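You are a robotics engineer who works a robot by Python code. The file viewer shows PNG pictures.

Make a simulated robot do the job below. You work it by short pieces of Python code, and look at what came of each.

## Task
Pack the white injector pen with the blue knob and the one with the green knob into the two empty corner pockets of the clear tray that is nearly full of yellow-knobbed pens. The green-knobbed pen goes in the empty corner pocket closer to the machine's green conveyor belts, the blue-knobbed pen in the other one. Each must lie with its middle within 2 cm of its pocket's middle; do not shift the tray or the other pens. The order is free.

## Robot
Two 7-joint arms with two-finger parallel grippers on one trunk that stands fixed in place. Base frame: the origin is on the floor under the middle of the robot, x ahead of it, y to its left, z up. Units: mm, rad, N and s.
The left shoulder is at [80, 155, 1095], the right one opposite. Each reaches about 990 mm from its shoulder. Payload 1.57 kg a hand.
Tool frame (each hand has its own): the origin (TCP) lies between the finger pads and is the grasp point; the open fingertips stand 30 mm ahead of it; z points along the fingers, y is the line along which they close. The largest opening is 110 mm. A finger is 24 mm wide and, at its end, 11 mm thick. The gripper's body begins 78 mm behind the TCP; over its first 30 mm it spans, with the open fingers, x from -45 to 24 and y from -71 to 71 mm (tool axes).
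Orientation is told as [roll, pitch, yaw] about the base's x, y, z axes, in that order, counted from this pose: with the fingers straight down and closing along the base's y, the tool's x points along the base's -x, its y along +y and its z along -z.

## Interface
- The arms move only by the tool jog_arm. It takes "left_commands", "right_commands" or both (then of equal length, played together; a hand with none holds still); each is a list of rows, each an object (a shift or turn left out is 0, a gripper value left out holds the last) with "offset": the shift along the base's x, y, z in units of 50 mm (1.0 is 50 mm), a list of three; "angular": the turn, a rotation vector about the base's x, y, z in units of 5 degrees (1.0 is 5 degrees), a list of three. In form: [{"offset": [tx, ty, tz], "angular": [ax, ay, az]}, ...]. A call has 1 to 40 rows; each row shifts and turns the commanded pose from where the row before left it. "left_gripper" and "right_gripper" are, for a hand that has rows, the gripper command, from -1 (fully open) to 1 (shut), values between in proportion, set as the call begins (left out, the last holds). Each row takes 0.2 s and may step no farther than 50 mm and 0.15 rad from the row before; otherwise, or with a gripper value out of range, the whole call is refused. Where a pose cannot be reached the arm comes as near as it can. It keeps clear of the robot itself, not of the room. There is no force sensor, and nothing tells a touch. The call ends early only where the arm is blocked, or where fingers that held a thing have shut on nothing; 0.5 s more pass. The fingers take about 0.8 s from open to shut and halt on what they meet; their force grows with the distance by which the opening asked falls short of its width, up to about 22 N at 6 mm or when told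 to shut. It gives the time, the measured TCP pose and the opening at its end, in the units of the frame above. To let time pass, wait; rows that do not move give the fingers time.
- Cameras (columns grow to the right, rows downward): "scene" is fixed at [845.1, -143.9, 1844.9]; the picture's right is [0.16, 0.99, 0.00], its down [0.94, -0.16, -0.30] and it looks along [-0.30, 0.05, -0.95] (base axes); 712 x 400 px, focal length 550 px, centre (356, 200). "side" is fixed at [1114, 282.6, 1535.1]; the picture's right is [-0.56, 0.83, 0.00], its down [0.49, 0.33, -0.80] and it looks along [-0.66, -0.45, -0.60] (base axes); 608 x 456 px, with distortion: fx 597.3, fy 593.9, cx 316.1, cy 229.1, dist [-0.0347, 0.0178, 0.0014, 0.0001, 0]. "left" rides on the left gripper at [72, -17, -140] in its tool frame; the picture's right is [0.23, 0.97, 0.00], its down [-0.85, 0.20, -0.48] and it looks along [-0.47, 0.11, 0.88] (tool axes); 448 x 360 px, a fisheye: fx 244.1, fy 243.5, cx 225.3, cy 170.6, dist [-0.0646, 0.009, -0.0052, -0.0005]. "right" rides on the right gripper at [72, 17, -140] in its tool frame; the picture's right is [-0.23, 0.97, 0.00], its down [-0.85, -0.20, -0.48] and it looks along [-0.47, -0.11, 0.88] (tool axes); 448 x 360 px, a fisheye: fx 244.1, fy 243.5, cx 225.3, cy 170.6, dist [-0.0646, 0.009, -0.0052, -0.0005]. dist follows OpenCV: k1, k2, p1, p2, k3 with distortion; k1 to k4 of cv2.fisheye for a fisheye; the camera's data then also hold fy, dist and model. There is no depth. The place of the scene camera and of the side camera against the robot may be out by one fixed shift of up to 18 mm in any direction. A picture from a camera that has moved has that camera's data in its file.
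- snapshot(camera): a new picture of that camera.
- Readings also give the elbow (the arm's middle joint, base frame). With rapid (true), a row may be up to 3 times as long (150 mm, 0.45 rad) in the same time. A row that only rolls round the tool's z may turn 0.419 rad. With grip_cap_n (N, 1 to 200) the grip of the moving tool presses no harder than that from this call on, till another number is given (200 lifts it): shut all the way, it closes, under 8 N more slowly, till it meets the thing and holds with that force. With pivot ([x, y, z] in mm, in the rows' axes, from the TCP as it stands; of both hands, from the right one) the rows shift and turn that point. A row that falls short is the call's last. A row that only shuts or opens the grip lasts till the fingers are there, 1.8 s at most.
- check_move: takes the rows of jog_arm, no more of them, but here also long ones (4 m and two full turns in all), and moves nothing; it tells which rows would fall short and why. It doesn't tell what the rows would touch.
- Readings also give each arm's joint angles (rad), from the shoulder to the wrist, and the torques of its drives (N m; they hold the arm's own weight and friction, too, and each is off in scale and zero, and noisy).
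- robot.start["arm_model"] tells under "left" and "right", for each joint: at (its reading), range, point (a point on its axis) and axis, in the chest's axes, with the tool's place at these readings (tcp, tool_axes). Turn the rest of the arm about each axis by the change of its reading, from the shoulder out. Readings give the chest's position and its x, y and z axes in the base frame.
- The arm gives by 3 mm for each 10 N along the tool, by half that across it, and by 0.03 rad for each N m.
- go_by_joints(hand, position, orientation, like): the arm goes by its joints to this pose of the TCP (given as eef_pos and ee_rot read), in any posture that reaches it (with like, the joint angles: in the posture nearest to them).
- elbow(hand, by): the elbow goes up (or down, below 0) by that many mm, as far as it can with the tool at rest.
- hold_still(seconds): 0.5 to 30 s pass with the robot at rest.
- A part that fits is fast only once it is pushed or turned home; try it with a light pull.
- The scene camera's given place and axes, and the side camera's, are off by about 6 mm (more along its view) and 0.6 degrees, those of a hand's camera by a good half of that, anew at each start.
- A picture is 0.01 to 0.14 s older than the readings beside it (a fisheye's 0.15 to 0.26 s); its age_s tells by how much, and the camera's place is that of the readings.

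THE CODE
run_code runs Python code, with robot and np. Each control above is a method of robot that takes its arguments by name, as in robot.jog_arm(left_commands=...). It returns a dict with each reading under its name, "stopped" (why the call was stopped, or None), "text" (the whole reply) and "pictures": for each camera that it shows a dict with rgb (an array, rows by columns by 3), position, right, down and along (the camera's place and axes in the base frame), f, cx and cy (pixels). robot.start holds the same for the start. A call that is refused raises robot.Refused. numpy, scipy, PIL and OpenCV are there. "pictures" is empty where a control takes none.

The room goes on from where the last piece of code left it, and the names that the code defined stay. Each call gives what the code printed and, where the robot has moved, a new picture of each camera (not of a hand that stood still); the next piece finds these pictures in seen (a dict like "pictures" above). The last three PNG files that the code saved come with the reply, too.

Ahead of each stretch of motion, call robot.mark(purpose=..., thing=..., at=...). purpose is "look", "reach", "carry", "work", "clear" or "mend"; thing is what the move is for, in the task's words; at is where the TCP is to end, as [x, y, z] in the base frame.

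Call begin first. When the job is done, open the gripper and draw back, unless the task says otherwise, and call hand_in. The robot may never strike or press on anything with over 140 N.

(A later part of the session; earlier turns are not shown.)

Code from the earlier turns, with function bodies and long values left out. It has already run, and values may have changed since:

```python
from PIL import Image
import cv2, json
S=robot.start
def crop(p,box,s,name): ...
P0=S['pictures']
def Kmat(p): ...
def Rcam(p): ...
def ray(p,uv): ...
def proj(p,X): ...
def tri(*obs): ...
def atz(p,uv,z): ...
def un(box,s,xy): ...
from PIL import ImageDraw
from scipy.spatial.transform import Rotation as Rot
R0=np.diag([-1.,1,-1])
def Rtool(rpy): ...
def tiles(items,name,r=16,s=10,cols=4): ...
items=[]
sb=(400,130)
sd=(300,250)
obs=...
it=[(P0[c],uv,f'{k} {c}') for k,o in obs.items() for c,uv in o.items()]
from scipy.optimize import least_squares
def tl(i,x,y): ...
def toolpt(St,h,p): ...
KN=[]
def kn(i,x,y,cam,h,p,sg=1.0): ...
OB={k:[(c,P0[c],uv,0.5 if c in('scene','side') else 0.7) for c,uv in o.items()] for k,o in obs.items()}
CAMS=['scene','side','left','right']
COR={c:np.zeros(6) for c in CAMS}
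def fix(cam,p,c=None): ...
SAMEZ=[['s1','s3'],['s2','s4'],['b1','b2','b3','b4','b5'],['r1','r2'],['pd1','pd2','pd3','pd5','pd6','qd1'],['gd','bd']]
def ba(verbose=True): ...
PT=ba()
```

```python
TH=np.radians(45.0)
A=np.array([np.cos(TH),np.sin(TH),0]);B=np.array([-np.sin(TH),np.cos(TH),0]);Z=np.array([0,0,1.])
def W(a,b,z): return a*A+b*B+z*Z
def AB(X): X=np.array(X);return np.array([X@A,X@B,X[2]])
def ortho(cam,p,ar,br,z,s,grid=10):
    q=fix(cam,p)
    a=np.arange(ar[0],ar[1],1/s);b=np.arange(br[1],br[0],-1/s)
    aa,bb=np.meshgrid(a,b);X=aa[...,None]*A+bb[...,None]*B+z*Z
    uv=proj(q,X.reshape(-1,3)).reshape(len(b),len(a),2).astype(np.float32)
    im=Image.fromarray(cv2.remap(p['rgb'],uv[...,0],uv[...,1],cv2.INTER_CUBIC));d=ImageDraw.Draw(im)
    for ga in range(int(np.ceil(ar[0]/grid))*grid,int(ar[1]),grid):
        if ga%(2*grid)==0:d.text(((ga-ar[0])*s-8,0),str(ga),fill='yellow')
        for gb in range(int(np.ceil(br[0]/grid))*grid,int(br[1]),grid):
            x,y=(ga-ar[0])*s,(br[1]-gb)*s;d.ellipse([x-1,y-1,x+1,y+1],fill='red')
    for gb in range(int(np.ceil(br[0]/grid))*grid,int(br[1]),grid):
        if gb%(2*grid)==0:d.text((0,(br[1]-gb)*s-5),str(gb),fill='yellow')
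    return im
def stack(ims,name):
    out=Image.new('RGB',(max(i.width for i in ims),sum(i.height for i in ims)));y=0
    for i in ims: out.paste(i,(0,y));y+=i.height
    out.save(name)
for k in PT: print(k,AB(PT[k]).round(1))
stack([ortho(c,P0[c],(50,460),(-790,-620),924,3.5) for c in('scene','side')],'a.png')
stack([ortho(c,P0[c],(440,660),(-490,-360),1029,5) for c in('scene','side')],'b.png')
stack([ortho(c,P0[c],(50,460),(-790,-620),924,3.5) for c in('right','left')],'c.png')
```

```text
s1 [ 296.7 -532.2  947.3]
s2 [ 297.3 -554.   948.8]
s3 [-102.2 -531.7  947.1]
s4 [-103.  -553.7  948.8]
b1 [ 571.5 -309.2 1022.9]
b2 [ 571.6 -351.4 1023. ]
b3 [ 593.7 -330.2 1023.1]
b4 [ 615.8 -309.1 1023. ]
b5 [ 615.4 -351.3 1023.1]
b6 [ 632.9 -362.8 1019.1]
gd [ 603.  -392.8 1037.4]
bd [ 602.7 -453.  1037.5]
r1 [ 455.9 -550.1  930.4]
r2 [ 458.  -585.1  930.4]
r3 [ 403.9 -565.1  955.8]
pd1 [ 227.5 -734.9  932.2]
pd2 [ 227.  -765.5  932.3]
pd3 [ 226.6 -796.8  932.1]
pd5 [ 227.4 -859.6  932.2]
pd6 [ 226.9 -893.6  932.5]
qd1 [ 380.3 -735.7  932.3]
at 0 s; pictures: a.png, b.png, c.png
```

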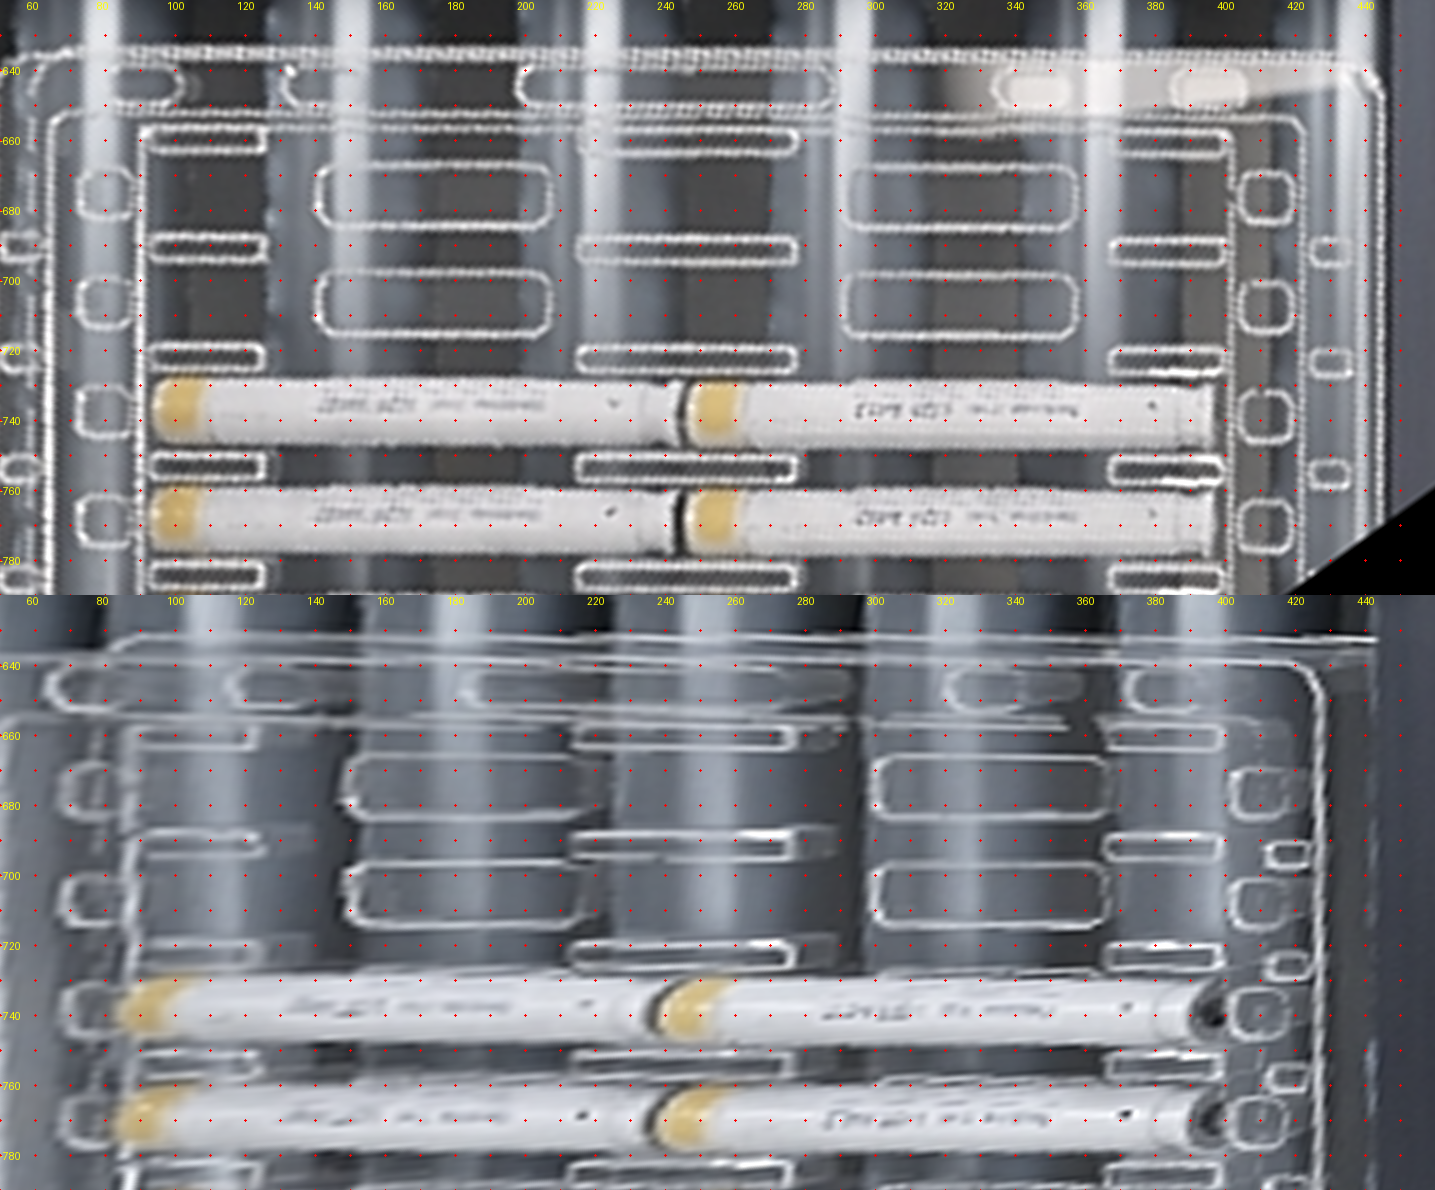

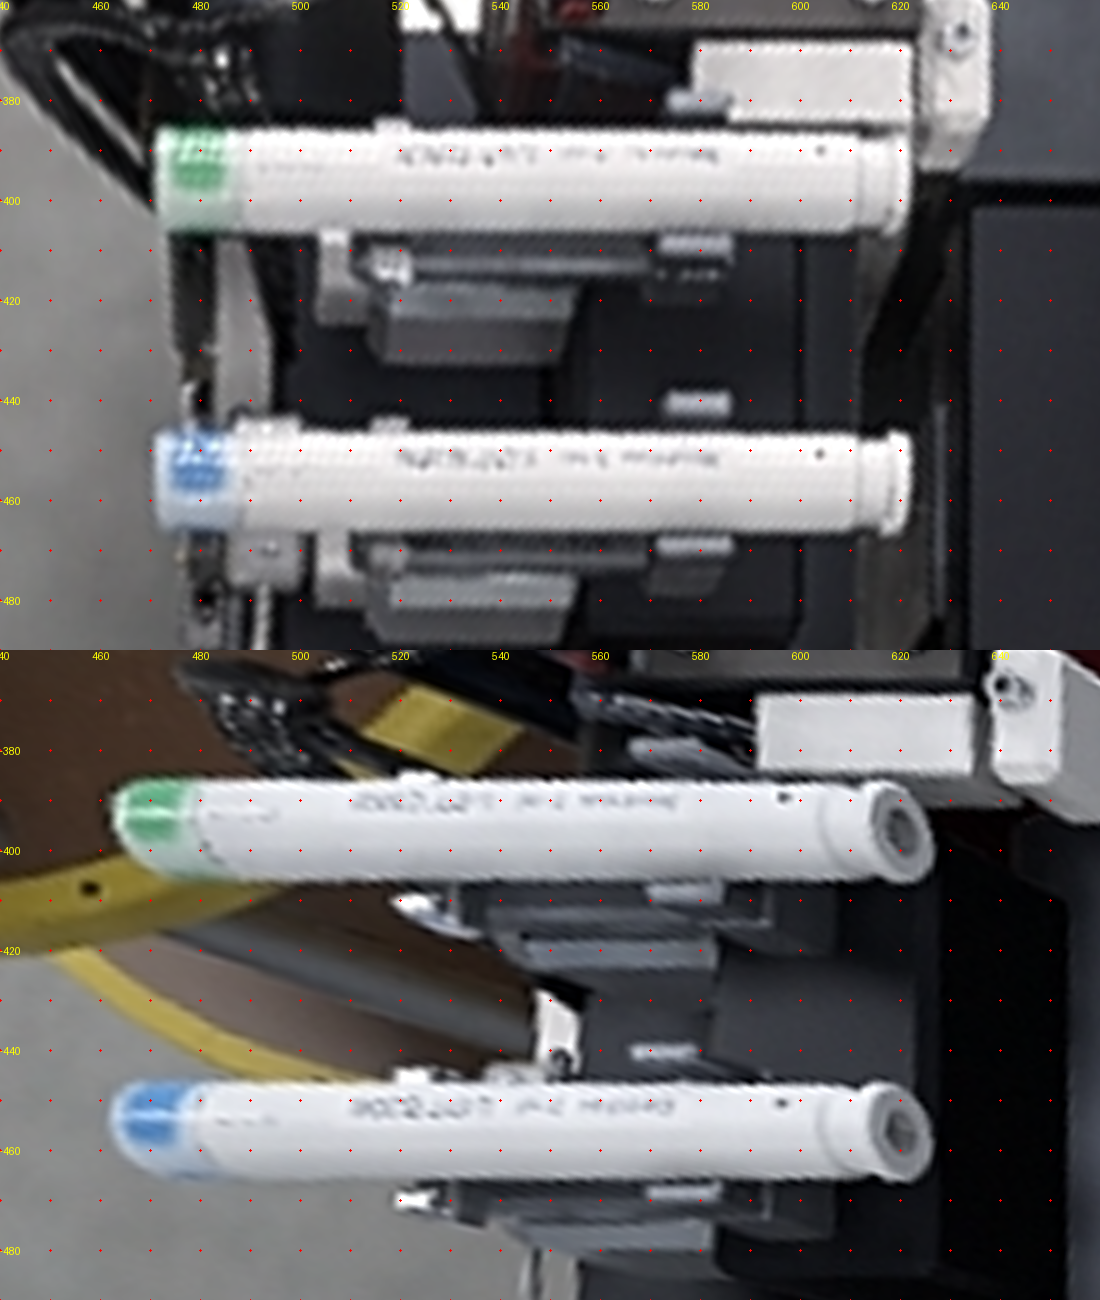

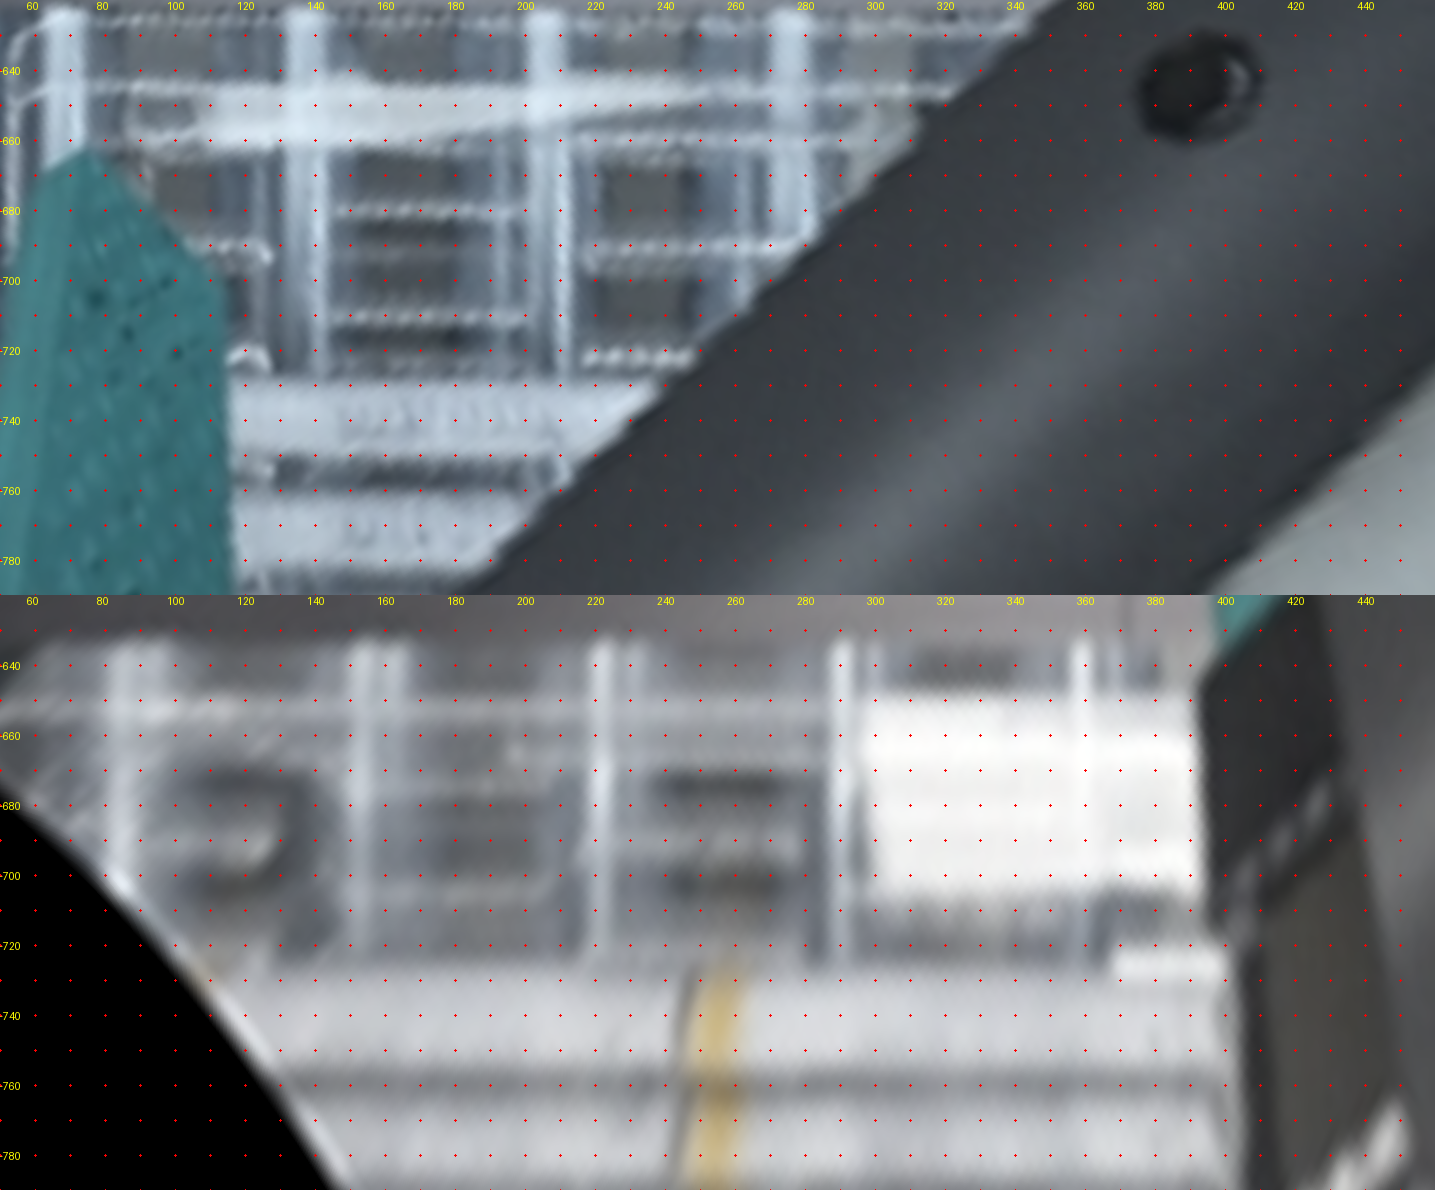

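```python
crop(P0['side'],(420,0,608,230),5,'a.png')
crop(P0['scene'],(140,0,300,120),8,'b.png')
print('cable top',AB(tri((fix('scene',P0['scene']),un(sb,5,(420,100))),(fix('side',P0['side']),un(sd,5.5,(830,140))))[0]))
print('cable2 top',AB(tri((fix('scene',P0['scene']),un(sb,5,(370,300))),(fix('side',P0['side']),un(sd,5.5,(660,250))))[0]))
print('sensor',AB(tri((fix('scene',P0['scene']),un(sb,5,(635,400))),(fix('side',P0['side']),un(sd,5.5,(838,458))))[0]))
print('mech',AB(tri((fix('right',P0['right']),un((0,0),3,(150,430))),(fix('side',P0['side']),(155,112)))[0]))
def Rdes(tilt=0,yaw=45.0):
    # tilt>0: the hand leans toward -B (roll about the pen's axis)
    Rz=Rot.from_euler('z',yaw,degrees=True).as_matrix()
    return Rz@Rot.from_euler('x',tilt,degrees=True).as_matrix()@R0
print(Rdes(12)[:,2]@B)
def row(dp,dR): return {'offset':[float(v) for v in np.array(dp)/50],'angular':[float(v) for v in np.degrees(Rot.from_matrix(dR).as_rotvec())/5]}
def longrows(p,R,wps):
    out=[]
    for q,Q in wps: out.append(row(np.array(q)-p,Q@R.T));p=np.array(q);R=Q
    return out
pr=np.array(S['right_eef_pos']);Rr=Rtool(S['right_ee_rot'])
for nm,b,pa in(('blue',-456,169.5),('green',-396,322)):
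    wps=[(W(546.5,b,1110),Rdes()),(W(546.5,b,1053),Rdes()),(W(546.5,b,1100),Rdes()),(W(pa,-681,1020),Rdes(12)),(W(pa,-681,950),Rdes(12))]
    r=robot.check_move(right_commands=longrows(pr,Rr,wps));print(nm,r['text'])
pl=np.array(S['left_eef_pos']);Rl=Rtool(S['left_ee_rot'])
for nm,b,pa in(('blue',-456,169.5),('green',-396,322)):
    wps=[(W(546.5,b,1110),Rdes()),(W(546.5,b,1053),Rdes()),(W(546.5,b,1100),Rdes()),(W(pa,-676,1020),Rdes(0)),(W(pa,-676,950),Rdes(0))]
    r=robot.check_move(left_commands=longrows(pl,Rl,wps));print('LEFT',nm,r['text'])
```

```text
cable top [ 449.86133419 -307.3086071  1024.9       ]
cable2 top [ 472.84230458 -362.67506807 1017.2       ]
sensor [ 555.00811255 -352.06846635 1033.        ]
mech [ -91.57032816 -690.06550776 1037.1       ]
0.20791169081775931
blue every row is in reach
green every row is in reach
LEFT blue left hand would fall short: row 4, 5 (row 4: the arm would meet the other arm; short by 36.0 mm and 0.0 rad; no clear posture reaches the last pose from here; it does with the tool turned by [-0.262, 0.0, 0.0] rad about the base axes)
LEFT green left hand would fall short: row 4, 5 (row 4: the arm is stretched; short by 39.0 mm and 0.0 rad; no clear posture reaches the last pose from here; it does with the tool turned by [-0.192, -0.192, 0.0] rad about the base axes)
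at 0 s; pictures: scene, side, a.png, b.png
```

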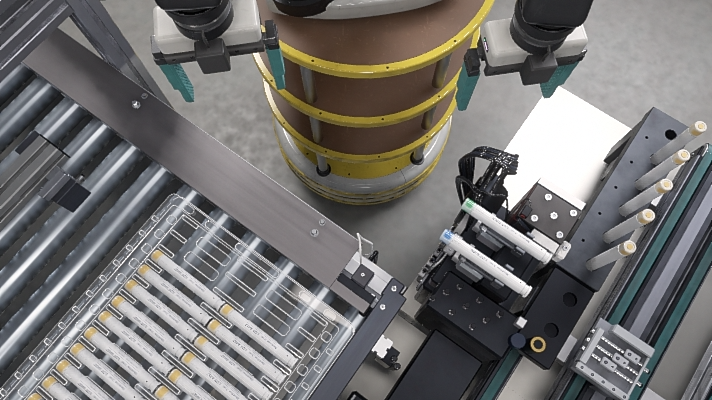

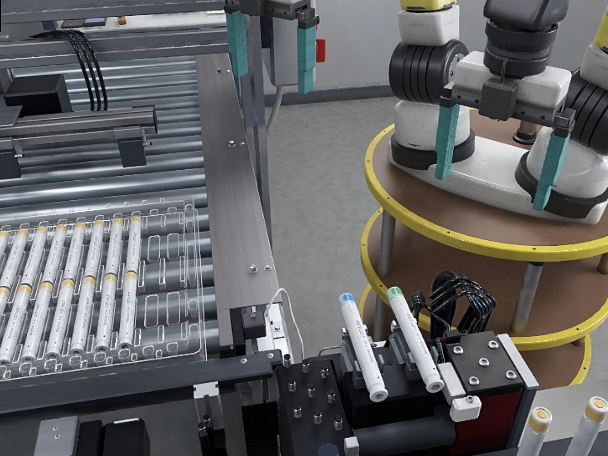

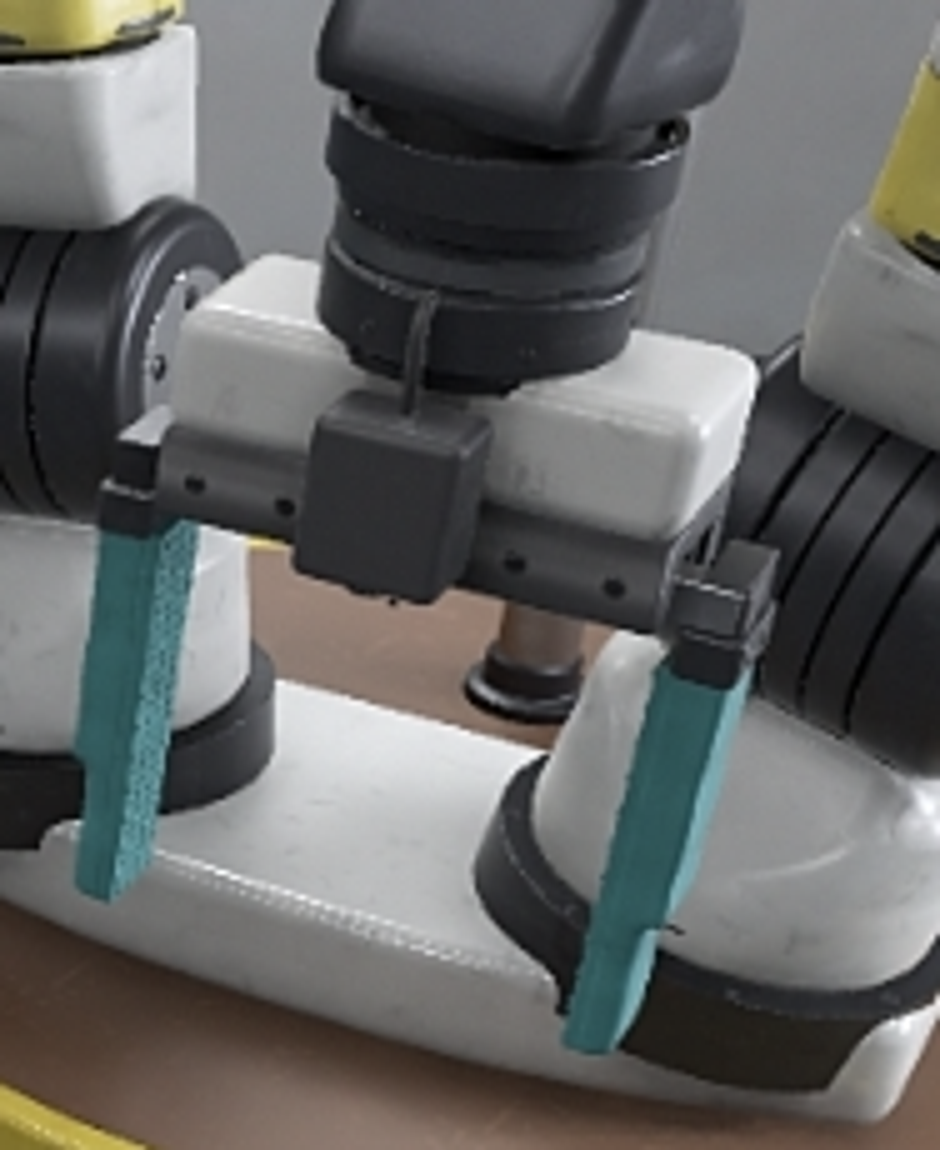

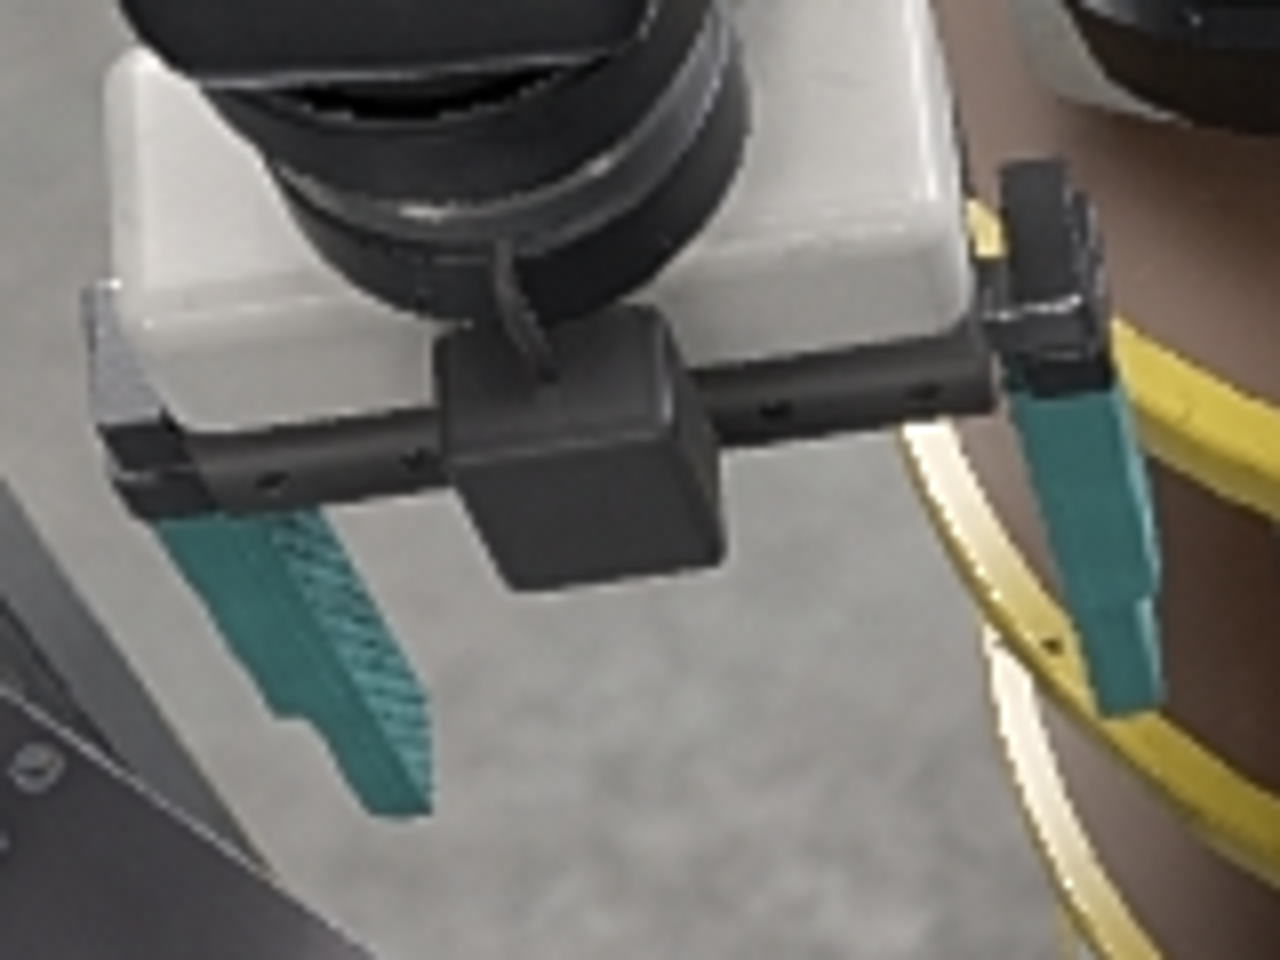

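```python
from scipy.spatial.transform import Slerp
def path(p0,R0_,pts,R1,vmax=42,blend=40,rot=(0,1),nmin=3):
    P=[np.array(p0,float)]+[np.array(p,float) for p in pts];D=[P[0]]
    for i in range(1,len(P)-1):
        u=P[i]-P[i-1];v=P[i+1]-P[i];lu,lv=np.linalg.norm(u),np.linalg.norm(v)
        bl=blend[i-1] if isinstance(blend,list) else (blend,blend)
        a=P[i]-u/lu*min(bl[0],lu*(0.5 if i>1 else 0.9));b=P[i]+v/lv*min(bl[1],lv*(0.5 if i<len(P)-2 else 1.0))
        for t in np.linspace(0,1,30): D.append((1-t)**2*a+2*t*(1-t)*P[i]+t*t*b)
    D.append(P[-1]);D=np.array(D);s=np.r_[0,np.cumsum(np.linalg.norm(np.diff(D,axis=0),axis=1))];L=s[-1]
    sl=Slerp([0,1],Rot.from_matrix([R0_,R1]))
    for n in range(nmin,41):
        t=(np.arange(n)+.5)/n;w=np.sin(np.clip(np.minimum(t,1-t)/0.35,0,1)*np.pi/2);f=np.r_[0,np.cumsum(w)]/w.sum()
        Q=np.array([np.interp(f*L,s,D[:,k]) for k in range(3)]).T
        Rs=sl(np.clip((f-rot[0])/(rot[1]-rot[0]),0,1)).as_matrix()
        rows=[row(Q[i+1]-Q[i],Rs[i+1]@Rs[i].T) for i in range(n)]
        if max(np.linalg.norm(r['offset'])*50 for r in rows)<=vmax and max(np.linalg.norm(r['angular'])*5 for r in rows)<8: break
    return rows,Q
def pose(St,h='right'): return np.array(St[h+'_eef_pos'],float),Rtool(St[h+'_ee_rot'])
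def gv(w): return float(1-w/55)
for db in (0,20,40,60,80):
    wps=[(W(546.5,-396+db,1100),Rdes()),(W(546.5,-396+db,1053),Rdes())]
    print(db,robot.check_move(right_commands=longrows(pr,Rr,wps))['text'])
rows,Q=path(pr,Rr,[W(546.5,-456,1150),W(546.5,-456,1095)],Rdes(),blend=[(150,55)],rot=(0,0.92))
print(len(rows),Q.round(0));print(robot.check_move(right_commands=rows))
```

```text
0 every row is in reach
20 every row is in reach
40 every row is in reach
60 right hand would fall short: row 2 (row 2: the arm would meet the other arm; short by 17.0 mm and 0.0 rad; no clear posture reaches the last pose from here; it does with the tool turned by [0.192, 0.192, 0.0] rad about the base axes)
80 right hand would fall short: row 1, 2 (row 1: the arm would meet the other arm; short by 89.0 mm and 0.14 rad; no clear posture reaches the last pose from here; it does with the tool turned by [0.192, 0.192, 0.0] rad about the base axes)
15 [[ 447. -251. 1204.]
 [ 451. -246. 1204.]
 [ 462. -233. 1201.]
 [ 479. -213. 1198.]
 [ 500. -187. 1193.]
 [ 525. -158. 1188.]
 [ 550. -128. 1183.]
 [ 574.  -98. 1178.]
 [ 599.  -68. 1173.]
 [ 624.  -38. 1167.]
 [ 649.   -8. 1160.]
 [ 673.   20. 1149.]
 [ 692.   44. 1135.]
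 [ 705.   59. 1117.]
 [ 709.   64. 1101.]
 [ 709.   64. 1095.]]
{'stopped': None, 'text': 'every row is in reach', 'every row is in reach': '', 'pictures': {}}
at 0 s; pictures: scene, side
```

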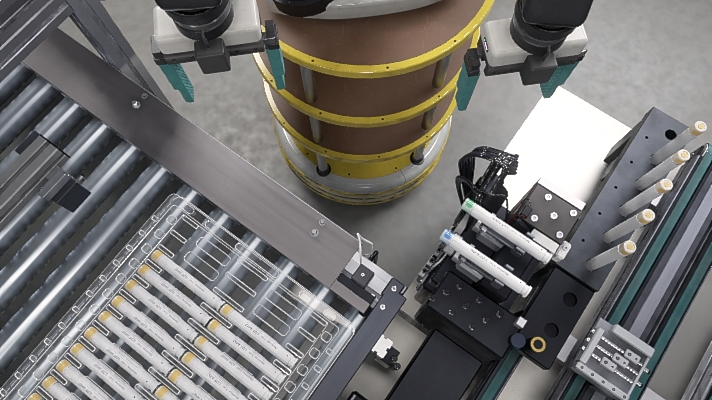

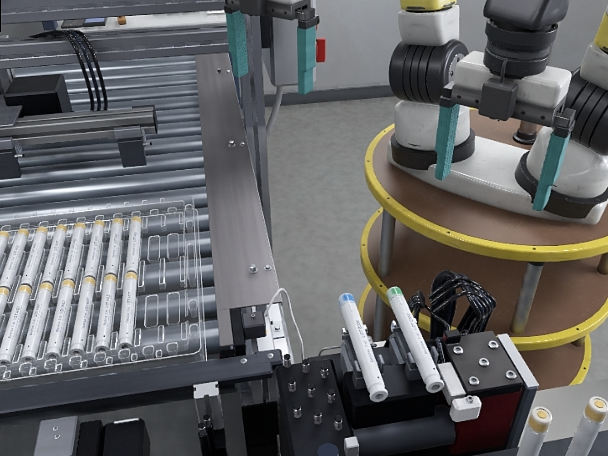

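```python
robot.mark(purpose='reach',thing='white injector pen with the blue knob',at=W(546.5,-456,1053).round(1).tolist())
S1=robot.jog_arm(right_commands=rows,right_gripper=gv(42))
print(S1['text'],S1['stopped'],S1['pictures'].keys());print(AB(S1['right_eef_pos']))
```

```text
time: 4.1
left_eef_pos: [500.5, 113.8, 1169.6]
left_ee_rot: [-0.001, 0.001, 0.001]
left_gripper_width: 109.8
left_joint angles: [-0.201, 0.119, 0.017, 1.782, -0.166, 1.279, 0.269]
left_joint torques: [-1.65, -12.34, 1.37, -7.95, 0.19, -0.01, 0.22]
left_elbow: [158.9, 196.6, 1477.1]
right_eef_pos: [707.7, 64.7, 1095.2]
right_ee_rot: [0.0, 0.0, 0.783]
right_gripper_width: 41.8
right_joint angles: [-0.305, 0.874, 0.201, 0.859, -0.3, 1.491, -0.305]
right_joint torques: [-4.03, -26.09, 3.36, -6.73, 0.24, -0.15, 0.07]
right_elbow: [391.4, -87.7, 1331.6]
right joints allow a turn about the tool's z of: [3.491, -2.793]
chest position: [82.5, -0.0, 1093.7]
chest axes: [[1.0, 0.0, -0.0033], [0.0, 1.0, -0.0005], [0.0033, 0.0005, 1.0]] None dict_keys([])
[ 546.16927779 -454.6696603  1095.2       ]
at 4 s; pictures: scene, right, side
```

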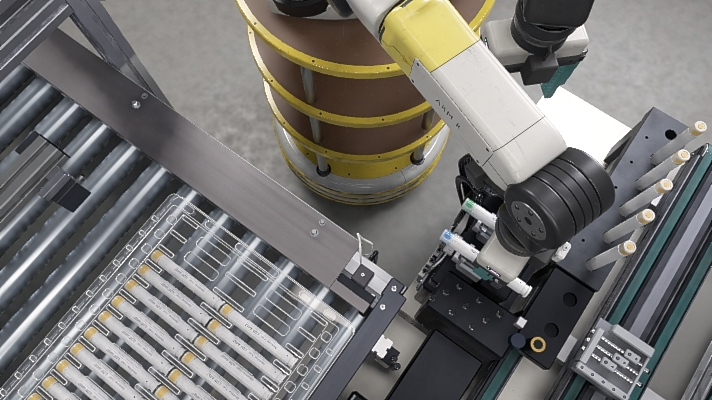

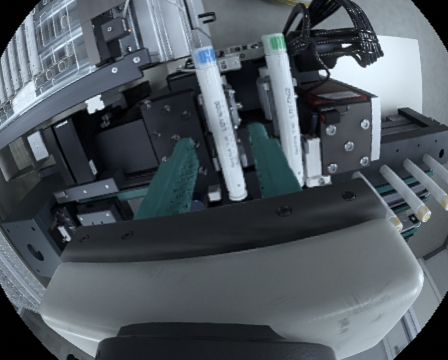

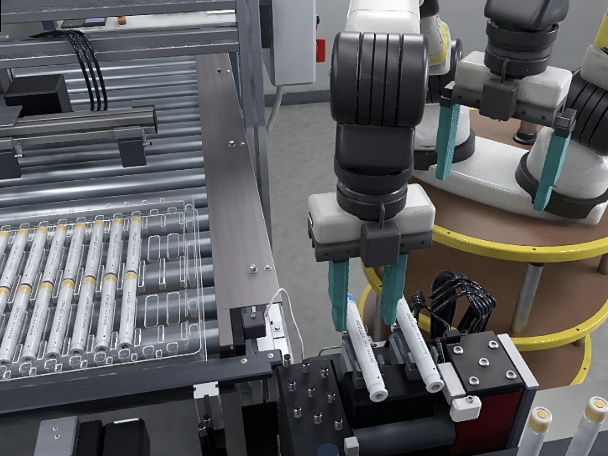

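```python
P1=dict(seen)
it=[(P1['right'],proj(fix('right',P1['right']),PT[k])[0],k) for k in['b1','b2','b3','b4','b5','b6','gd','bd','r1','r2','r3']]
w=S1['right_gripper_width']/2
for y in(-w-5.5,w+5.5): it.append((P1['side'],proj(fix('side',P1['side']),toolpt(S1,'right',(-11.2,y,30)))[0],f'tip {y}'))
for y in(-w,w):
  for x in (11.2,-11.2): it.append((P1['right'],proj(fix('right',P1['right']),toolpt(S1,'right',(x,y,30)))[0],f'tip {x} {y}'))
it.append((P1['scene'],proj(fix('scene',P1['scene']),toolpt(S1,'right',(0,-w-11,30)))[0],'tip'))
tiles(it,'a.png',r=12,s=10,cols=6);it1=it
stack([ortho(c,P1[c],(440,660),(-490,-360),1028.3,5) for c in('right','side')],'b.png')
crop(P1['right'],(130,20,380,220),5,'c.png')
```

```text
at 4 s; pictures: a.png, b.png, c.png
```

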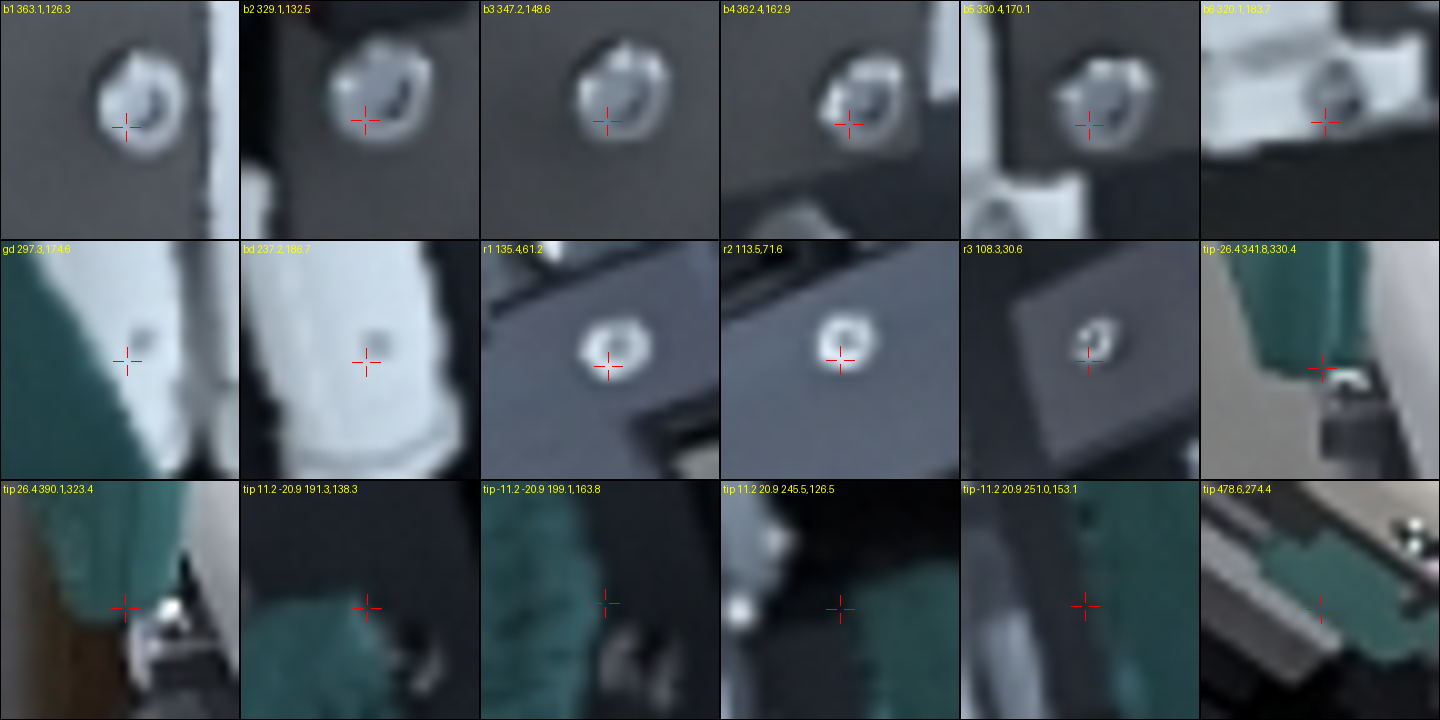

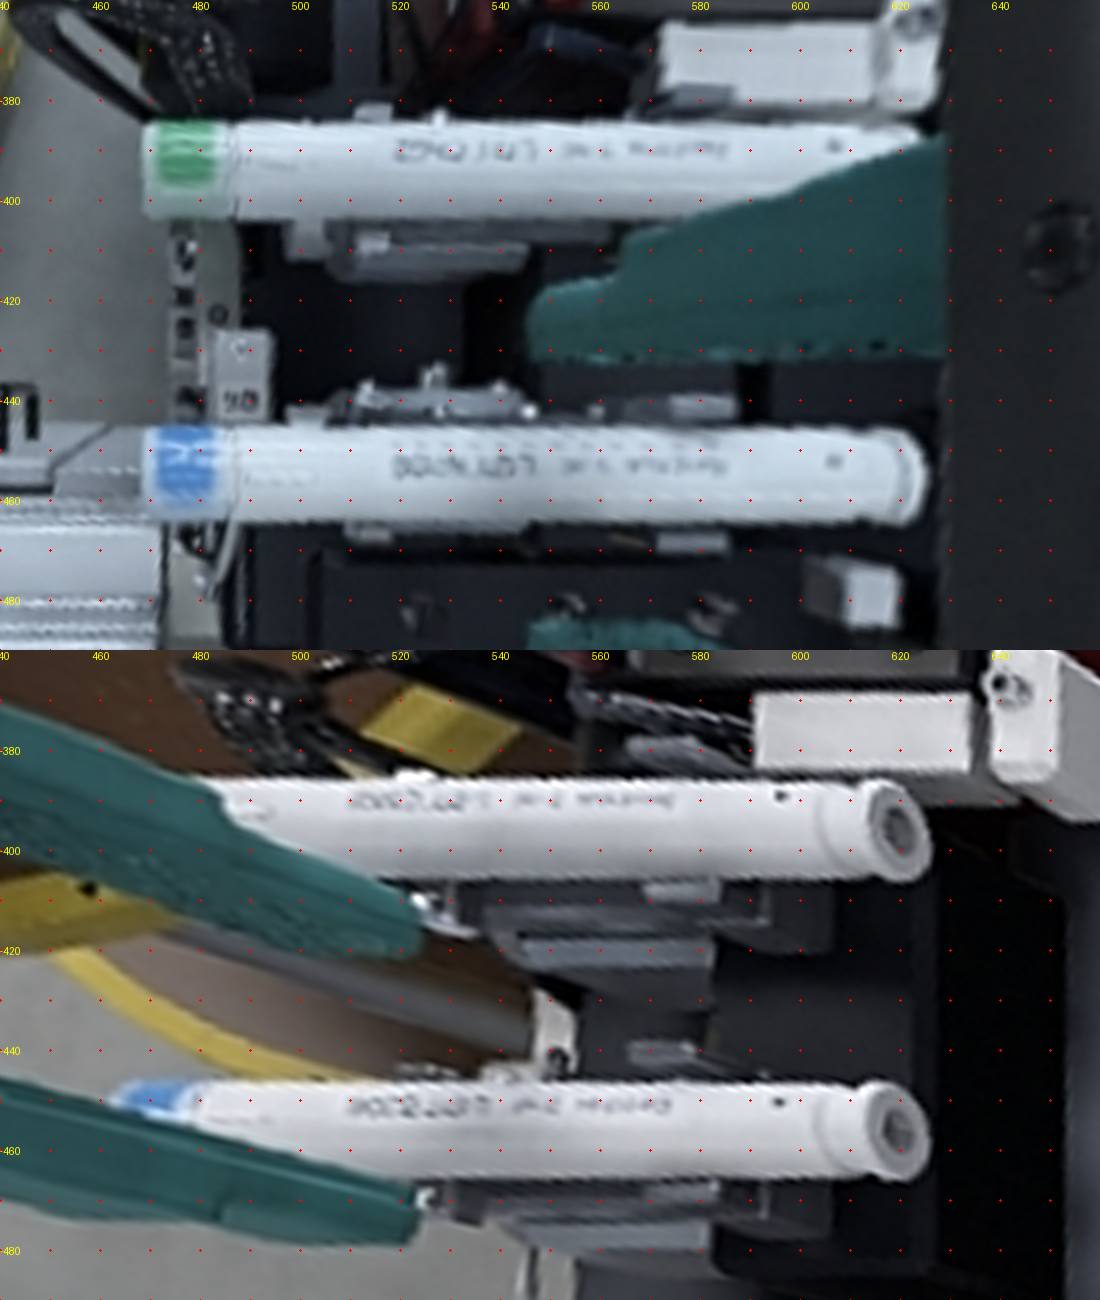

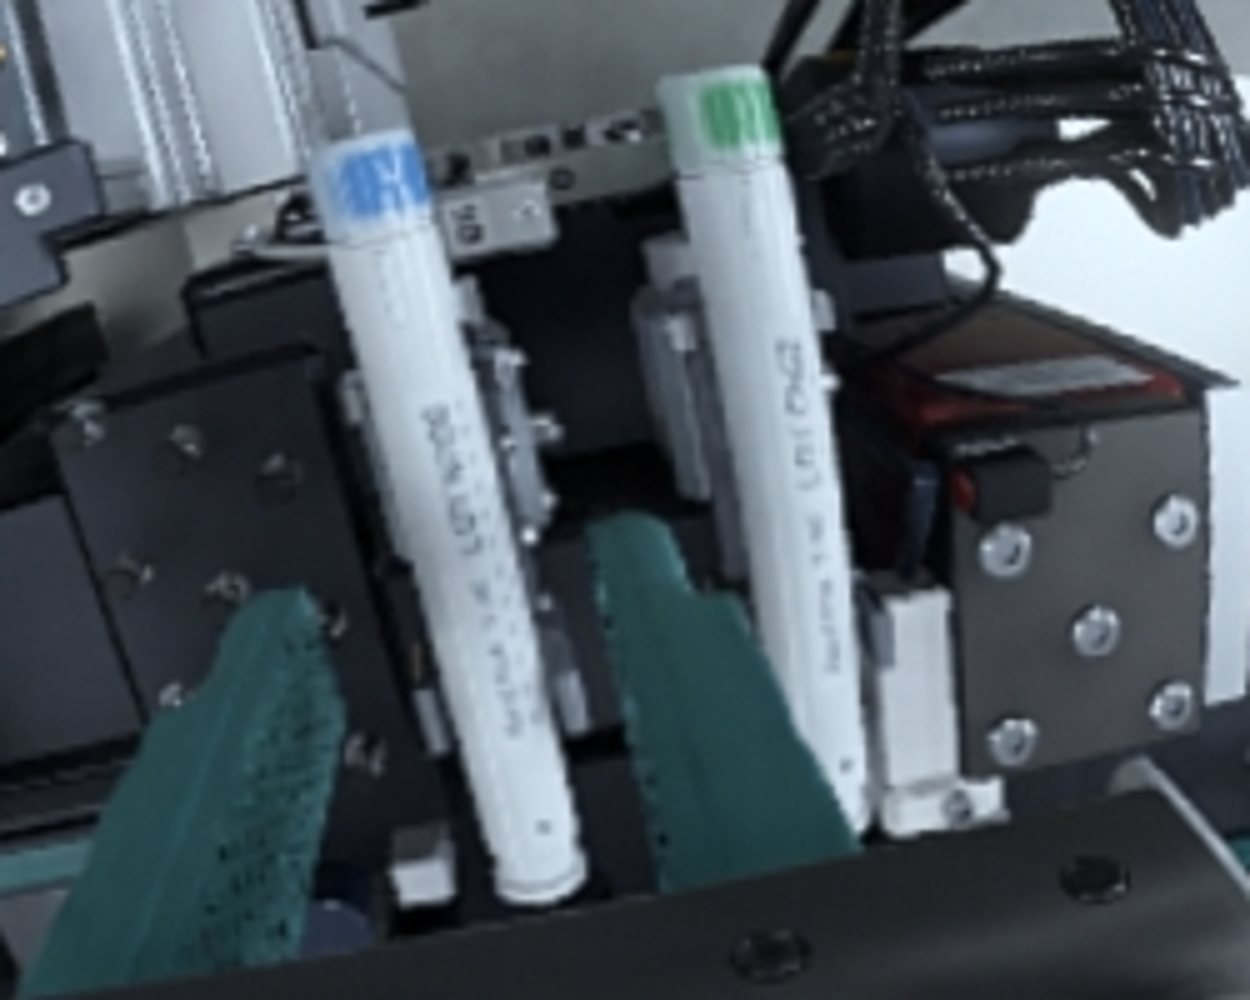

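```python
def tuv(it,i,x,y,r=12,s=10,cols=6):
    uv=it[i][1];Wd=2*r*s;x-=(i%cols)*Wd;y-=(i//cols)*Wd
    return (int(round(uv[0]))-r+x/s-.5,int(round(uv[1]))-r+y/s-.5)
for i,(k,xy) in enumerate(zip(['b1','b2','b3','b4','b5','b6','gd','bd','r1','r2','r3'],[(143,103),(383,91),(624,93),(864,99),(1106,104),(1337,96),(141,342),(376,345),(616,348),(846,342),(1096,341)])):
    OB[k].append(('right',P1['right'],tuv(it1,i,*xy),0.5))
KN.append(('side',P1['side'],tuv(it1,11,1300,377),S1,'right',(-1,-w-4.5,30),1.0))
KN.append(('side',P1['side'],tuv(it1,12,108,620),S1,'right',(-1,w+4.5,30),1.0))
KN.append(('right',P1['right'],tuv(it1,13,360,594),S1,'right',(1,-w,30),1.0))
KN.append(('right',P1['right'],tuv(it1,15,852,585),S1,'right',(1,w,30),1.0))
PT=ba()
for k in PT: print(k,AB(PT[k]).round(1))
zp=PT['bd'][2]-9.2
stack([ortho('right',P1['right'],(440,660),(-475,-375),zp,5)]+[ortho(c,P0[c],(440,660),(-475,-375),zp,5) for c in('scene','side')],'b.png')
```

```text
scene [-4.4 -3.9 19.6] [-0.09  0.24  0.48]
side [-1.9 10.5 10.4] [-0.38 -0.06 -0.2 ]
left [0.  1.4 2.6] [-0.16  0.06 -0.07]
right [3.1 3.5 2.4] [ 0.05 -0.19  0.18]
shift [ -4.8  -2.9 -13.7  11.1] cost 25.710896842471982
scene left (-1, -60.5, 30) [1.5 0.3]
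scene left (-1, 60.5, 30) [1.  0.6]
scene right (-1, -60.5, 30) [-0.2 -0.2]
scene right (-1, 60.5, 30) [-0.3 -0.5]
side left (-1, -60.5, 30) [0.4 0.4]
side left (-1, 60.5, 30) [0.4 0.7]
side right (-1, -60.5, 30) [-0.6 -0.5]
side right (-1, 60.5, 30) [-0.6 -0.2]
side right (1, -55, 30) [-0.1 -0.5]
side right (1, 66, 30) [-0.1 -0. ]
left left (1, -55, 30) [0.8 0.3]
left left (-1, -55, 30) [-0.5  1.8]
left left (1, 55, 30) [-0.5  0.3]
left left (-1, 55, 30) [-0.5 -0.2]
right right (1, -55, 30) [-0.1 -1. ]
right right (-1, -55, 30) [ 0.4 -1.1]
right right (1, 55, 30) [-0.2 -1.1]
right right (-1, 55, 30) [0.7 0.4]
side right (-1, -25.4, 30) [ 2.  -0.1]
side right (-1, 25.4, 30) [-0.  -0.1]
right right (1, -20.9, 30) [0.7 0.5]
right right (1, 20.9, 30) [-0.9  1.5]
s1 [ 585.5 -166.2  948. ] [0.4, 0.2, 1.1, 1.1]
s2 [ 601.3 -181.2  949.5] [0.3, 0.1, 0.7, 0.2]
s3 [ 304.6 -448.1  947.9] [0.2, 0.0, 0.5]
s4 [ 319.5 -464.1  949.7] [0.3, 0.1, 0.6]
b1 [ 620.7  184.9 1022.9] [0.2, 0.2, 0.8, 0.3]
b2 [ 650.2  155.3 1022.7] [0.2, 0.1, 0.2]
b3 [ 650.9  185.8 1022.7] [0.2, 0.1, 0.2]
b4 [ 651.6  216.2 1022.7] [0.2, 0.1, 0.1]
b5 [ 681.3  186.3 1023. ] [0.2, 0.1, 0.1]
b6 [ 701.5  190.5 1018.4] [0.3, 0.1, 0.3]
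gd [ 702.3  148.4 1037.4] [0.2, 0.2, 0.2]
bd [ 744.6  105.9 1037.6] [0.1, 0.3, 0.2]
r1 [709.6 -66.3 930.4] [0.1, 0.1, 0.1]
r2 [735.8 -89.5 930.4] [0.3, 0.1, 0.1]
r3 [ 683.6 -113.7  955.7] [0.2, 0.1, 0.1]
pd1 [ 680.  -357.6  932.8] [0.1, 0.2]
pd2 [ 701.3 -379.5  932.9] [0.0, 0.0]
pd3 [ 723.2 -401.8  932.7] [0.1, 0.2]
pd5 [ 768.1 -445.3  932.8] [0.1, 0.1]
pd6 [ 791.8 -469.5  933.1] [0.2, 0.4]
qd1 [ 787.9 -250.1  932.9] [0.1, 0.1]
s1 [ 296.5 -531.6  948. ]
s2 [ 297.  -553.3  949.5]
s3 [-101.5 -532.3  947.9]
s4 [-102.2 -554.1  949.7]
b1 [ 569.7 -308.2 1022.9]
b2 [ 569.6 -350.  1022.7]
b3 [ 591.6 -328.8 1022.7]
b4 [ 613.6 -307.9 1022.7]
b5 [ 613.5 -350.  1023. ]
b6 [ 630.8 -361.4 1018.4]
gd [ 601.5 -391.7 1037.4]
bd [ 601.4 -451.7 1037.6]
r1 [ 454.9 -548.6  930.4]
r2 [ 457.  -583.5  930.4]
r3 [ 403.  -563.7  955.7]
pd1 [ 227.9 -733.7  932.8]
pd2 [ 227.5 -764.2  932.9]
pd3 [ 227.3 -795.5  932.7]
pd5 [ 228.2 -858.   932.8]
pd6 [ 227.9 -891.9  933.1]
qd1 [ 380.3 -734.   932.9]
at 4 s; pictures: b.png
```

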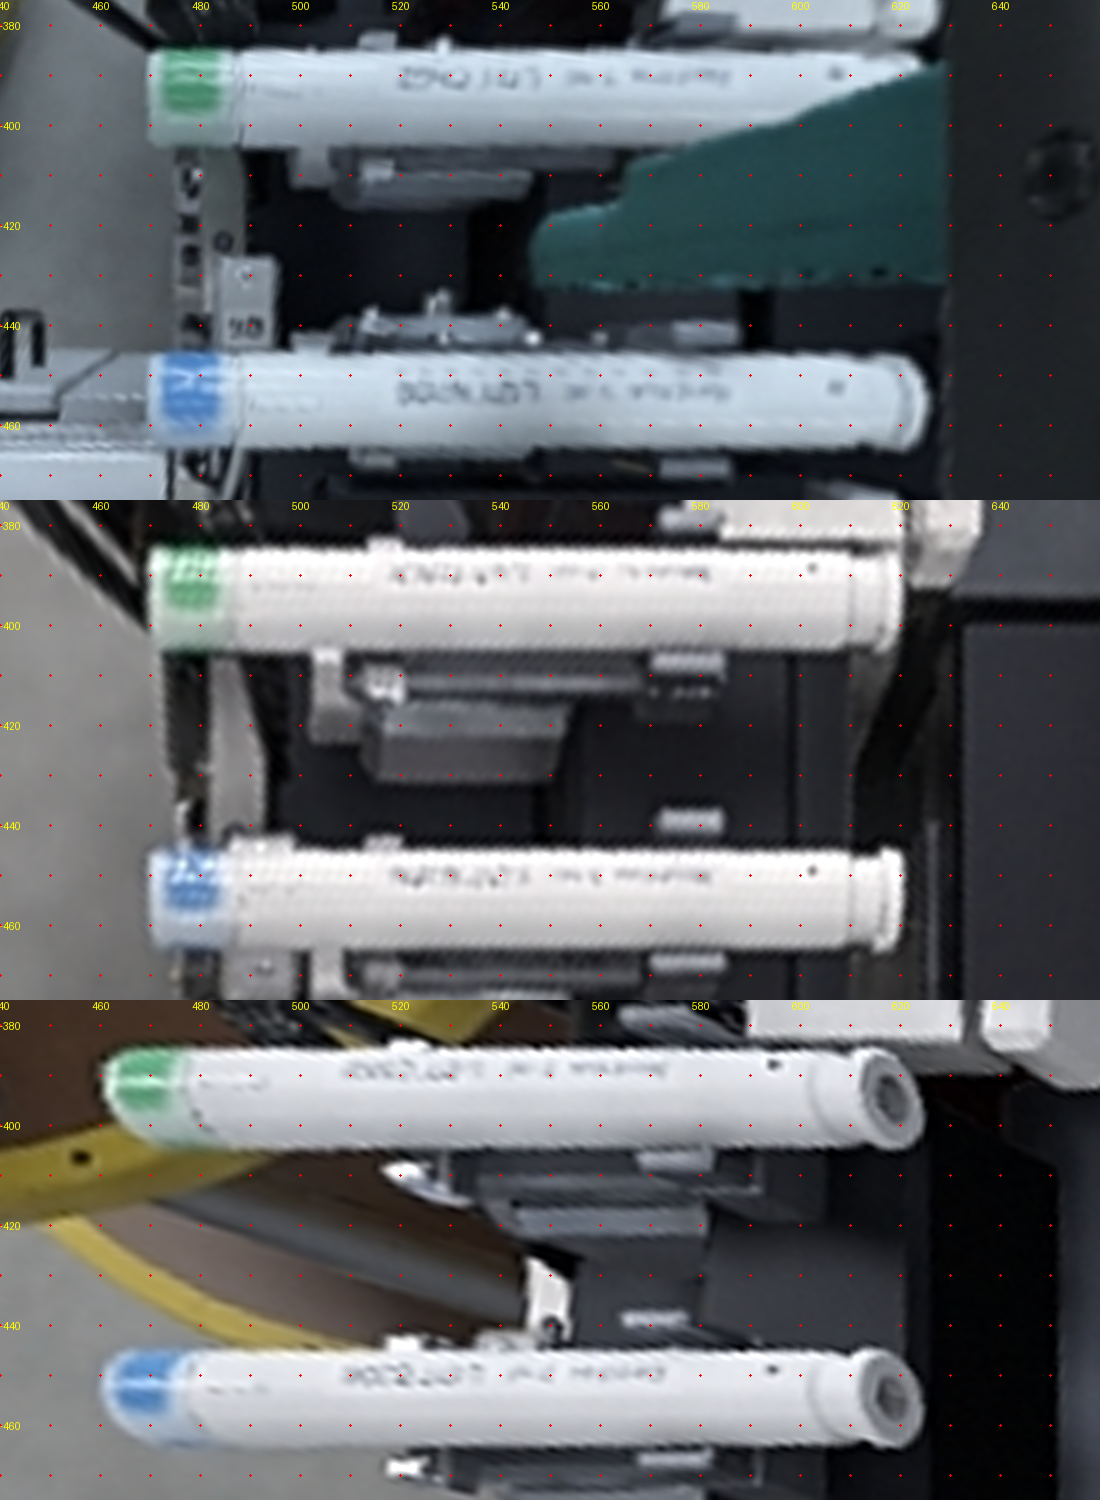

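```python
G=W(545,-454.7,1053.2)
robot.mark(purpose='reach',thing='white injector pen with the blue knob',at=G.round(1).tolist())
p,R=pose(S1);rows,Q=path(p,R,[G],Rdes(),vmax=16)
S2=robot.jog_arm(right_commands=rows);print(len(rows),AB(S2['right_eef_pos']),S2['right_ee_rot'],S2['stopped'])
if S2['stopped'] is None and np.linalg.norm(np.array(S2['right_eef_pos'])-G)<2.0:
    S3=robot.jog_arm(right_commands=[{}],right_gripper=1,grip_cap_n=15)
    print(AB(S3['right_eef_pos']),S3['right_ee_rot'],S3['right_gripper_width'],S3['stopped'],S3['time'])
```

```text
4 [ 543.90653609 -453.82113217 1053.4       ] [0.0, 0.0, 0.783] None
[ 544.40151084 -454.0332642  1052.9       ] [-0.002, 0.001, 0.783] 17.9 None 6.8
at 7 s; pictures: scene, right, side
```

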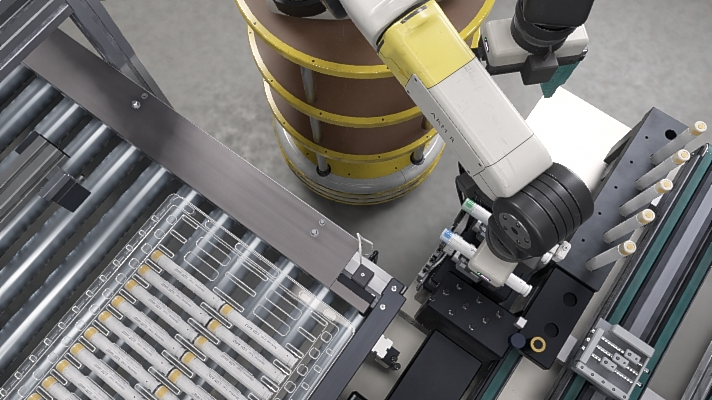

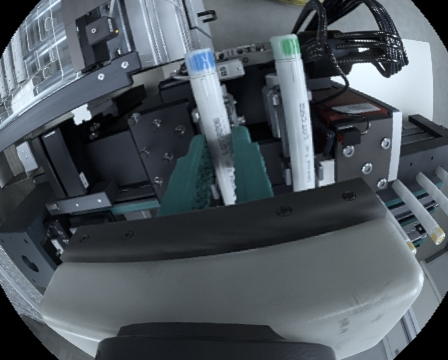

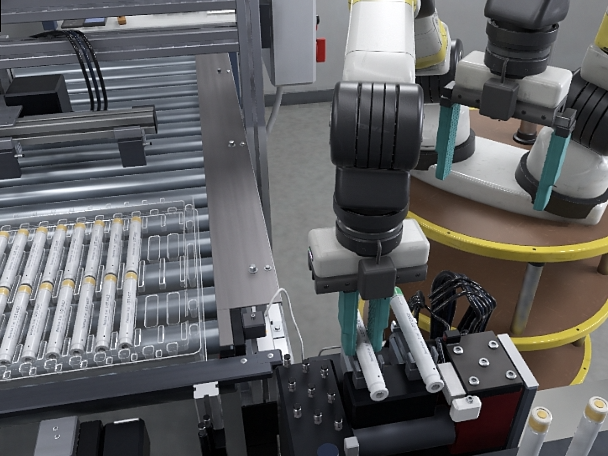

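```python
P3=dict(seen)
crop(P3['side'],(320,290,440,410),9,'a.png')
stack([ortho(c,P3[c],(440,660),(-485,-425),zp,5) for c in('right','scene','side')],'b.png')
stack([ortho(c,P0[c],(50,460),(-760,-620),924.5,3.6) for c in('scene','side')],'c.png')
```

```text
at 7 s; pictures: a.png, b.png, c.png
```

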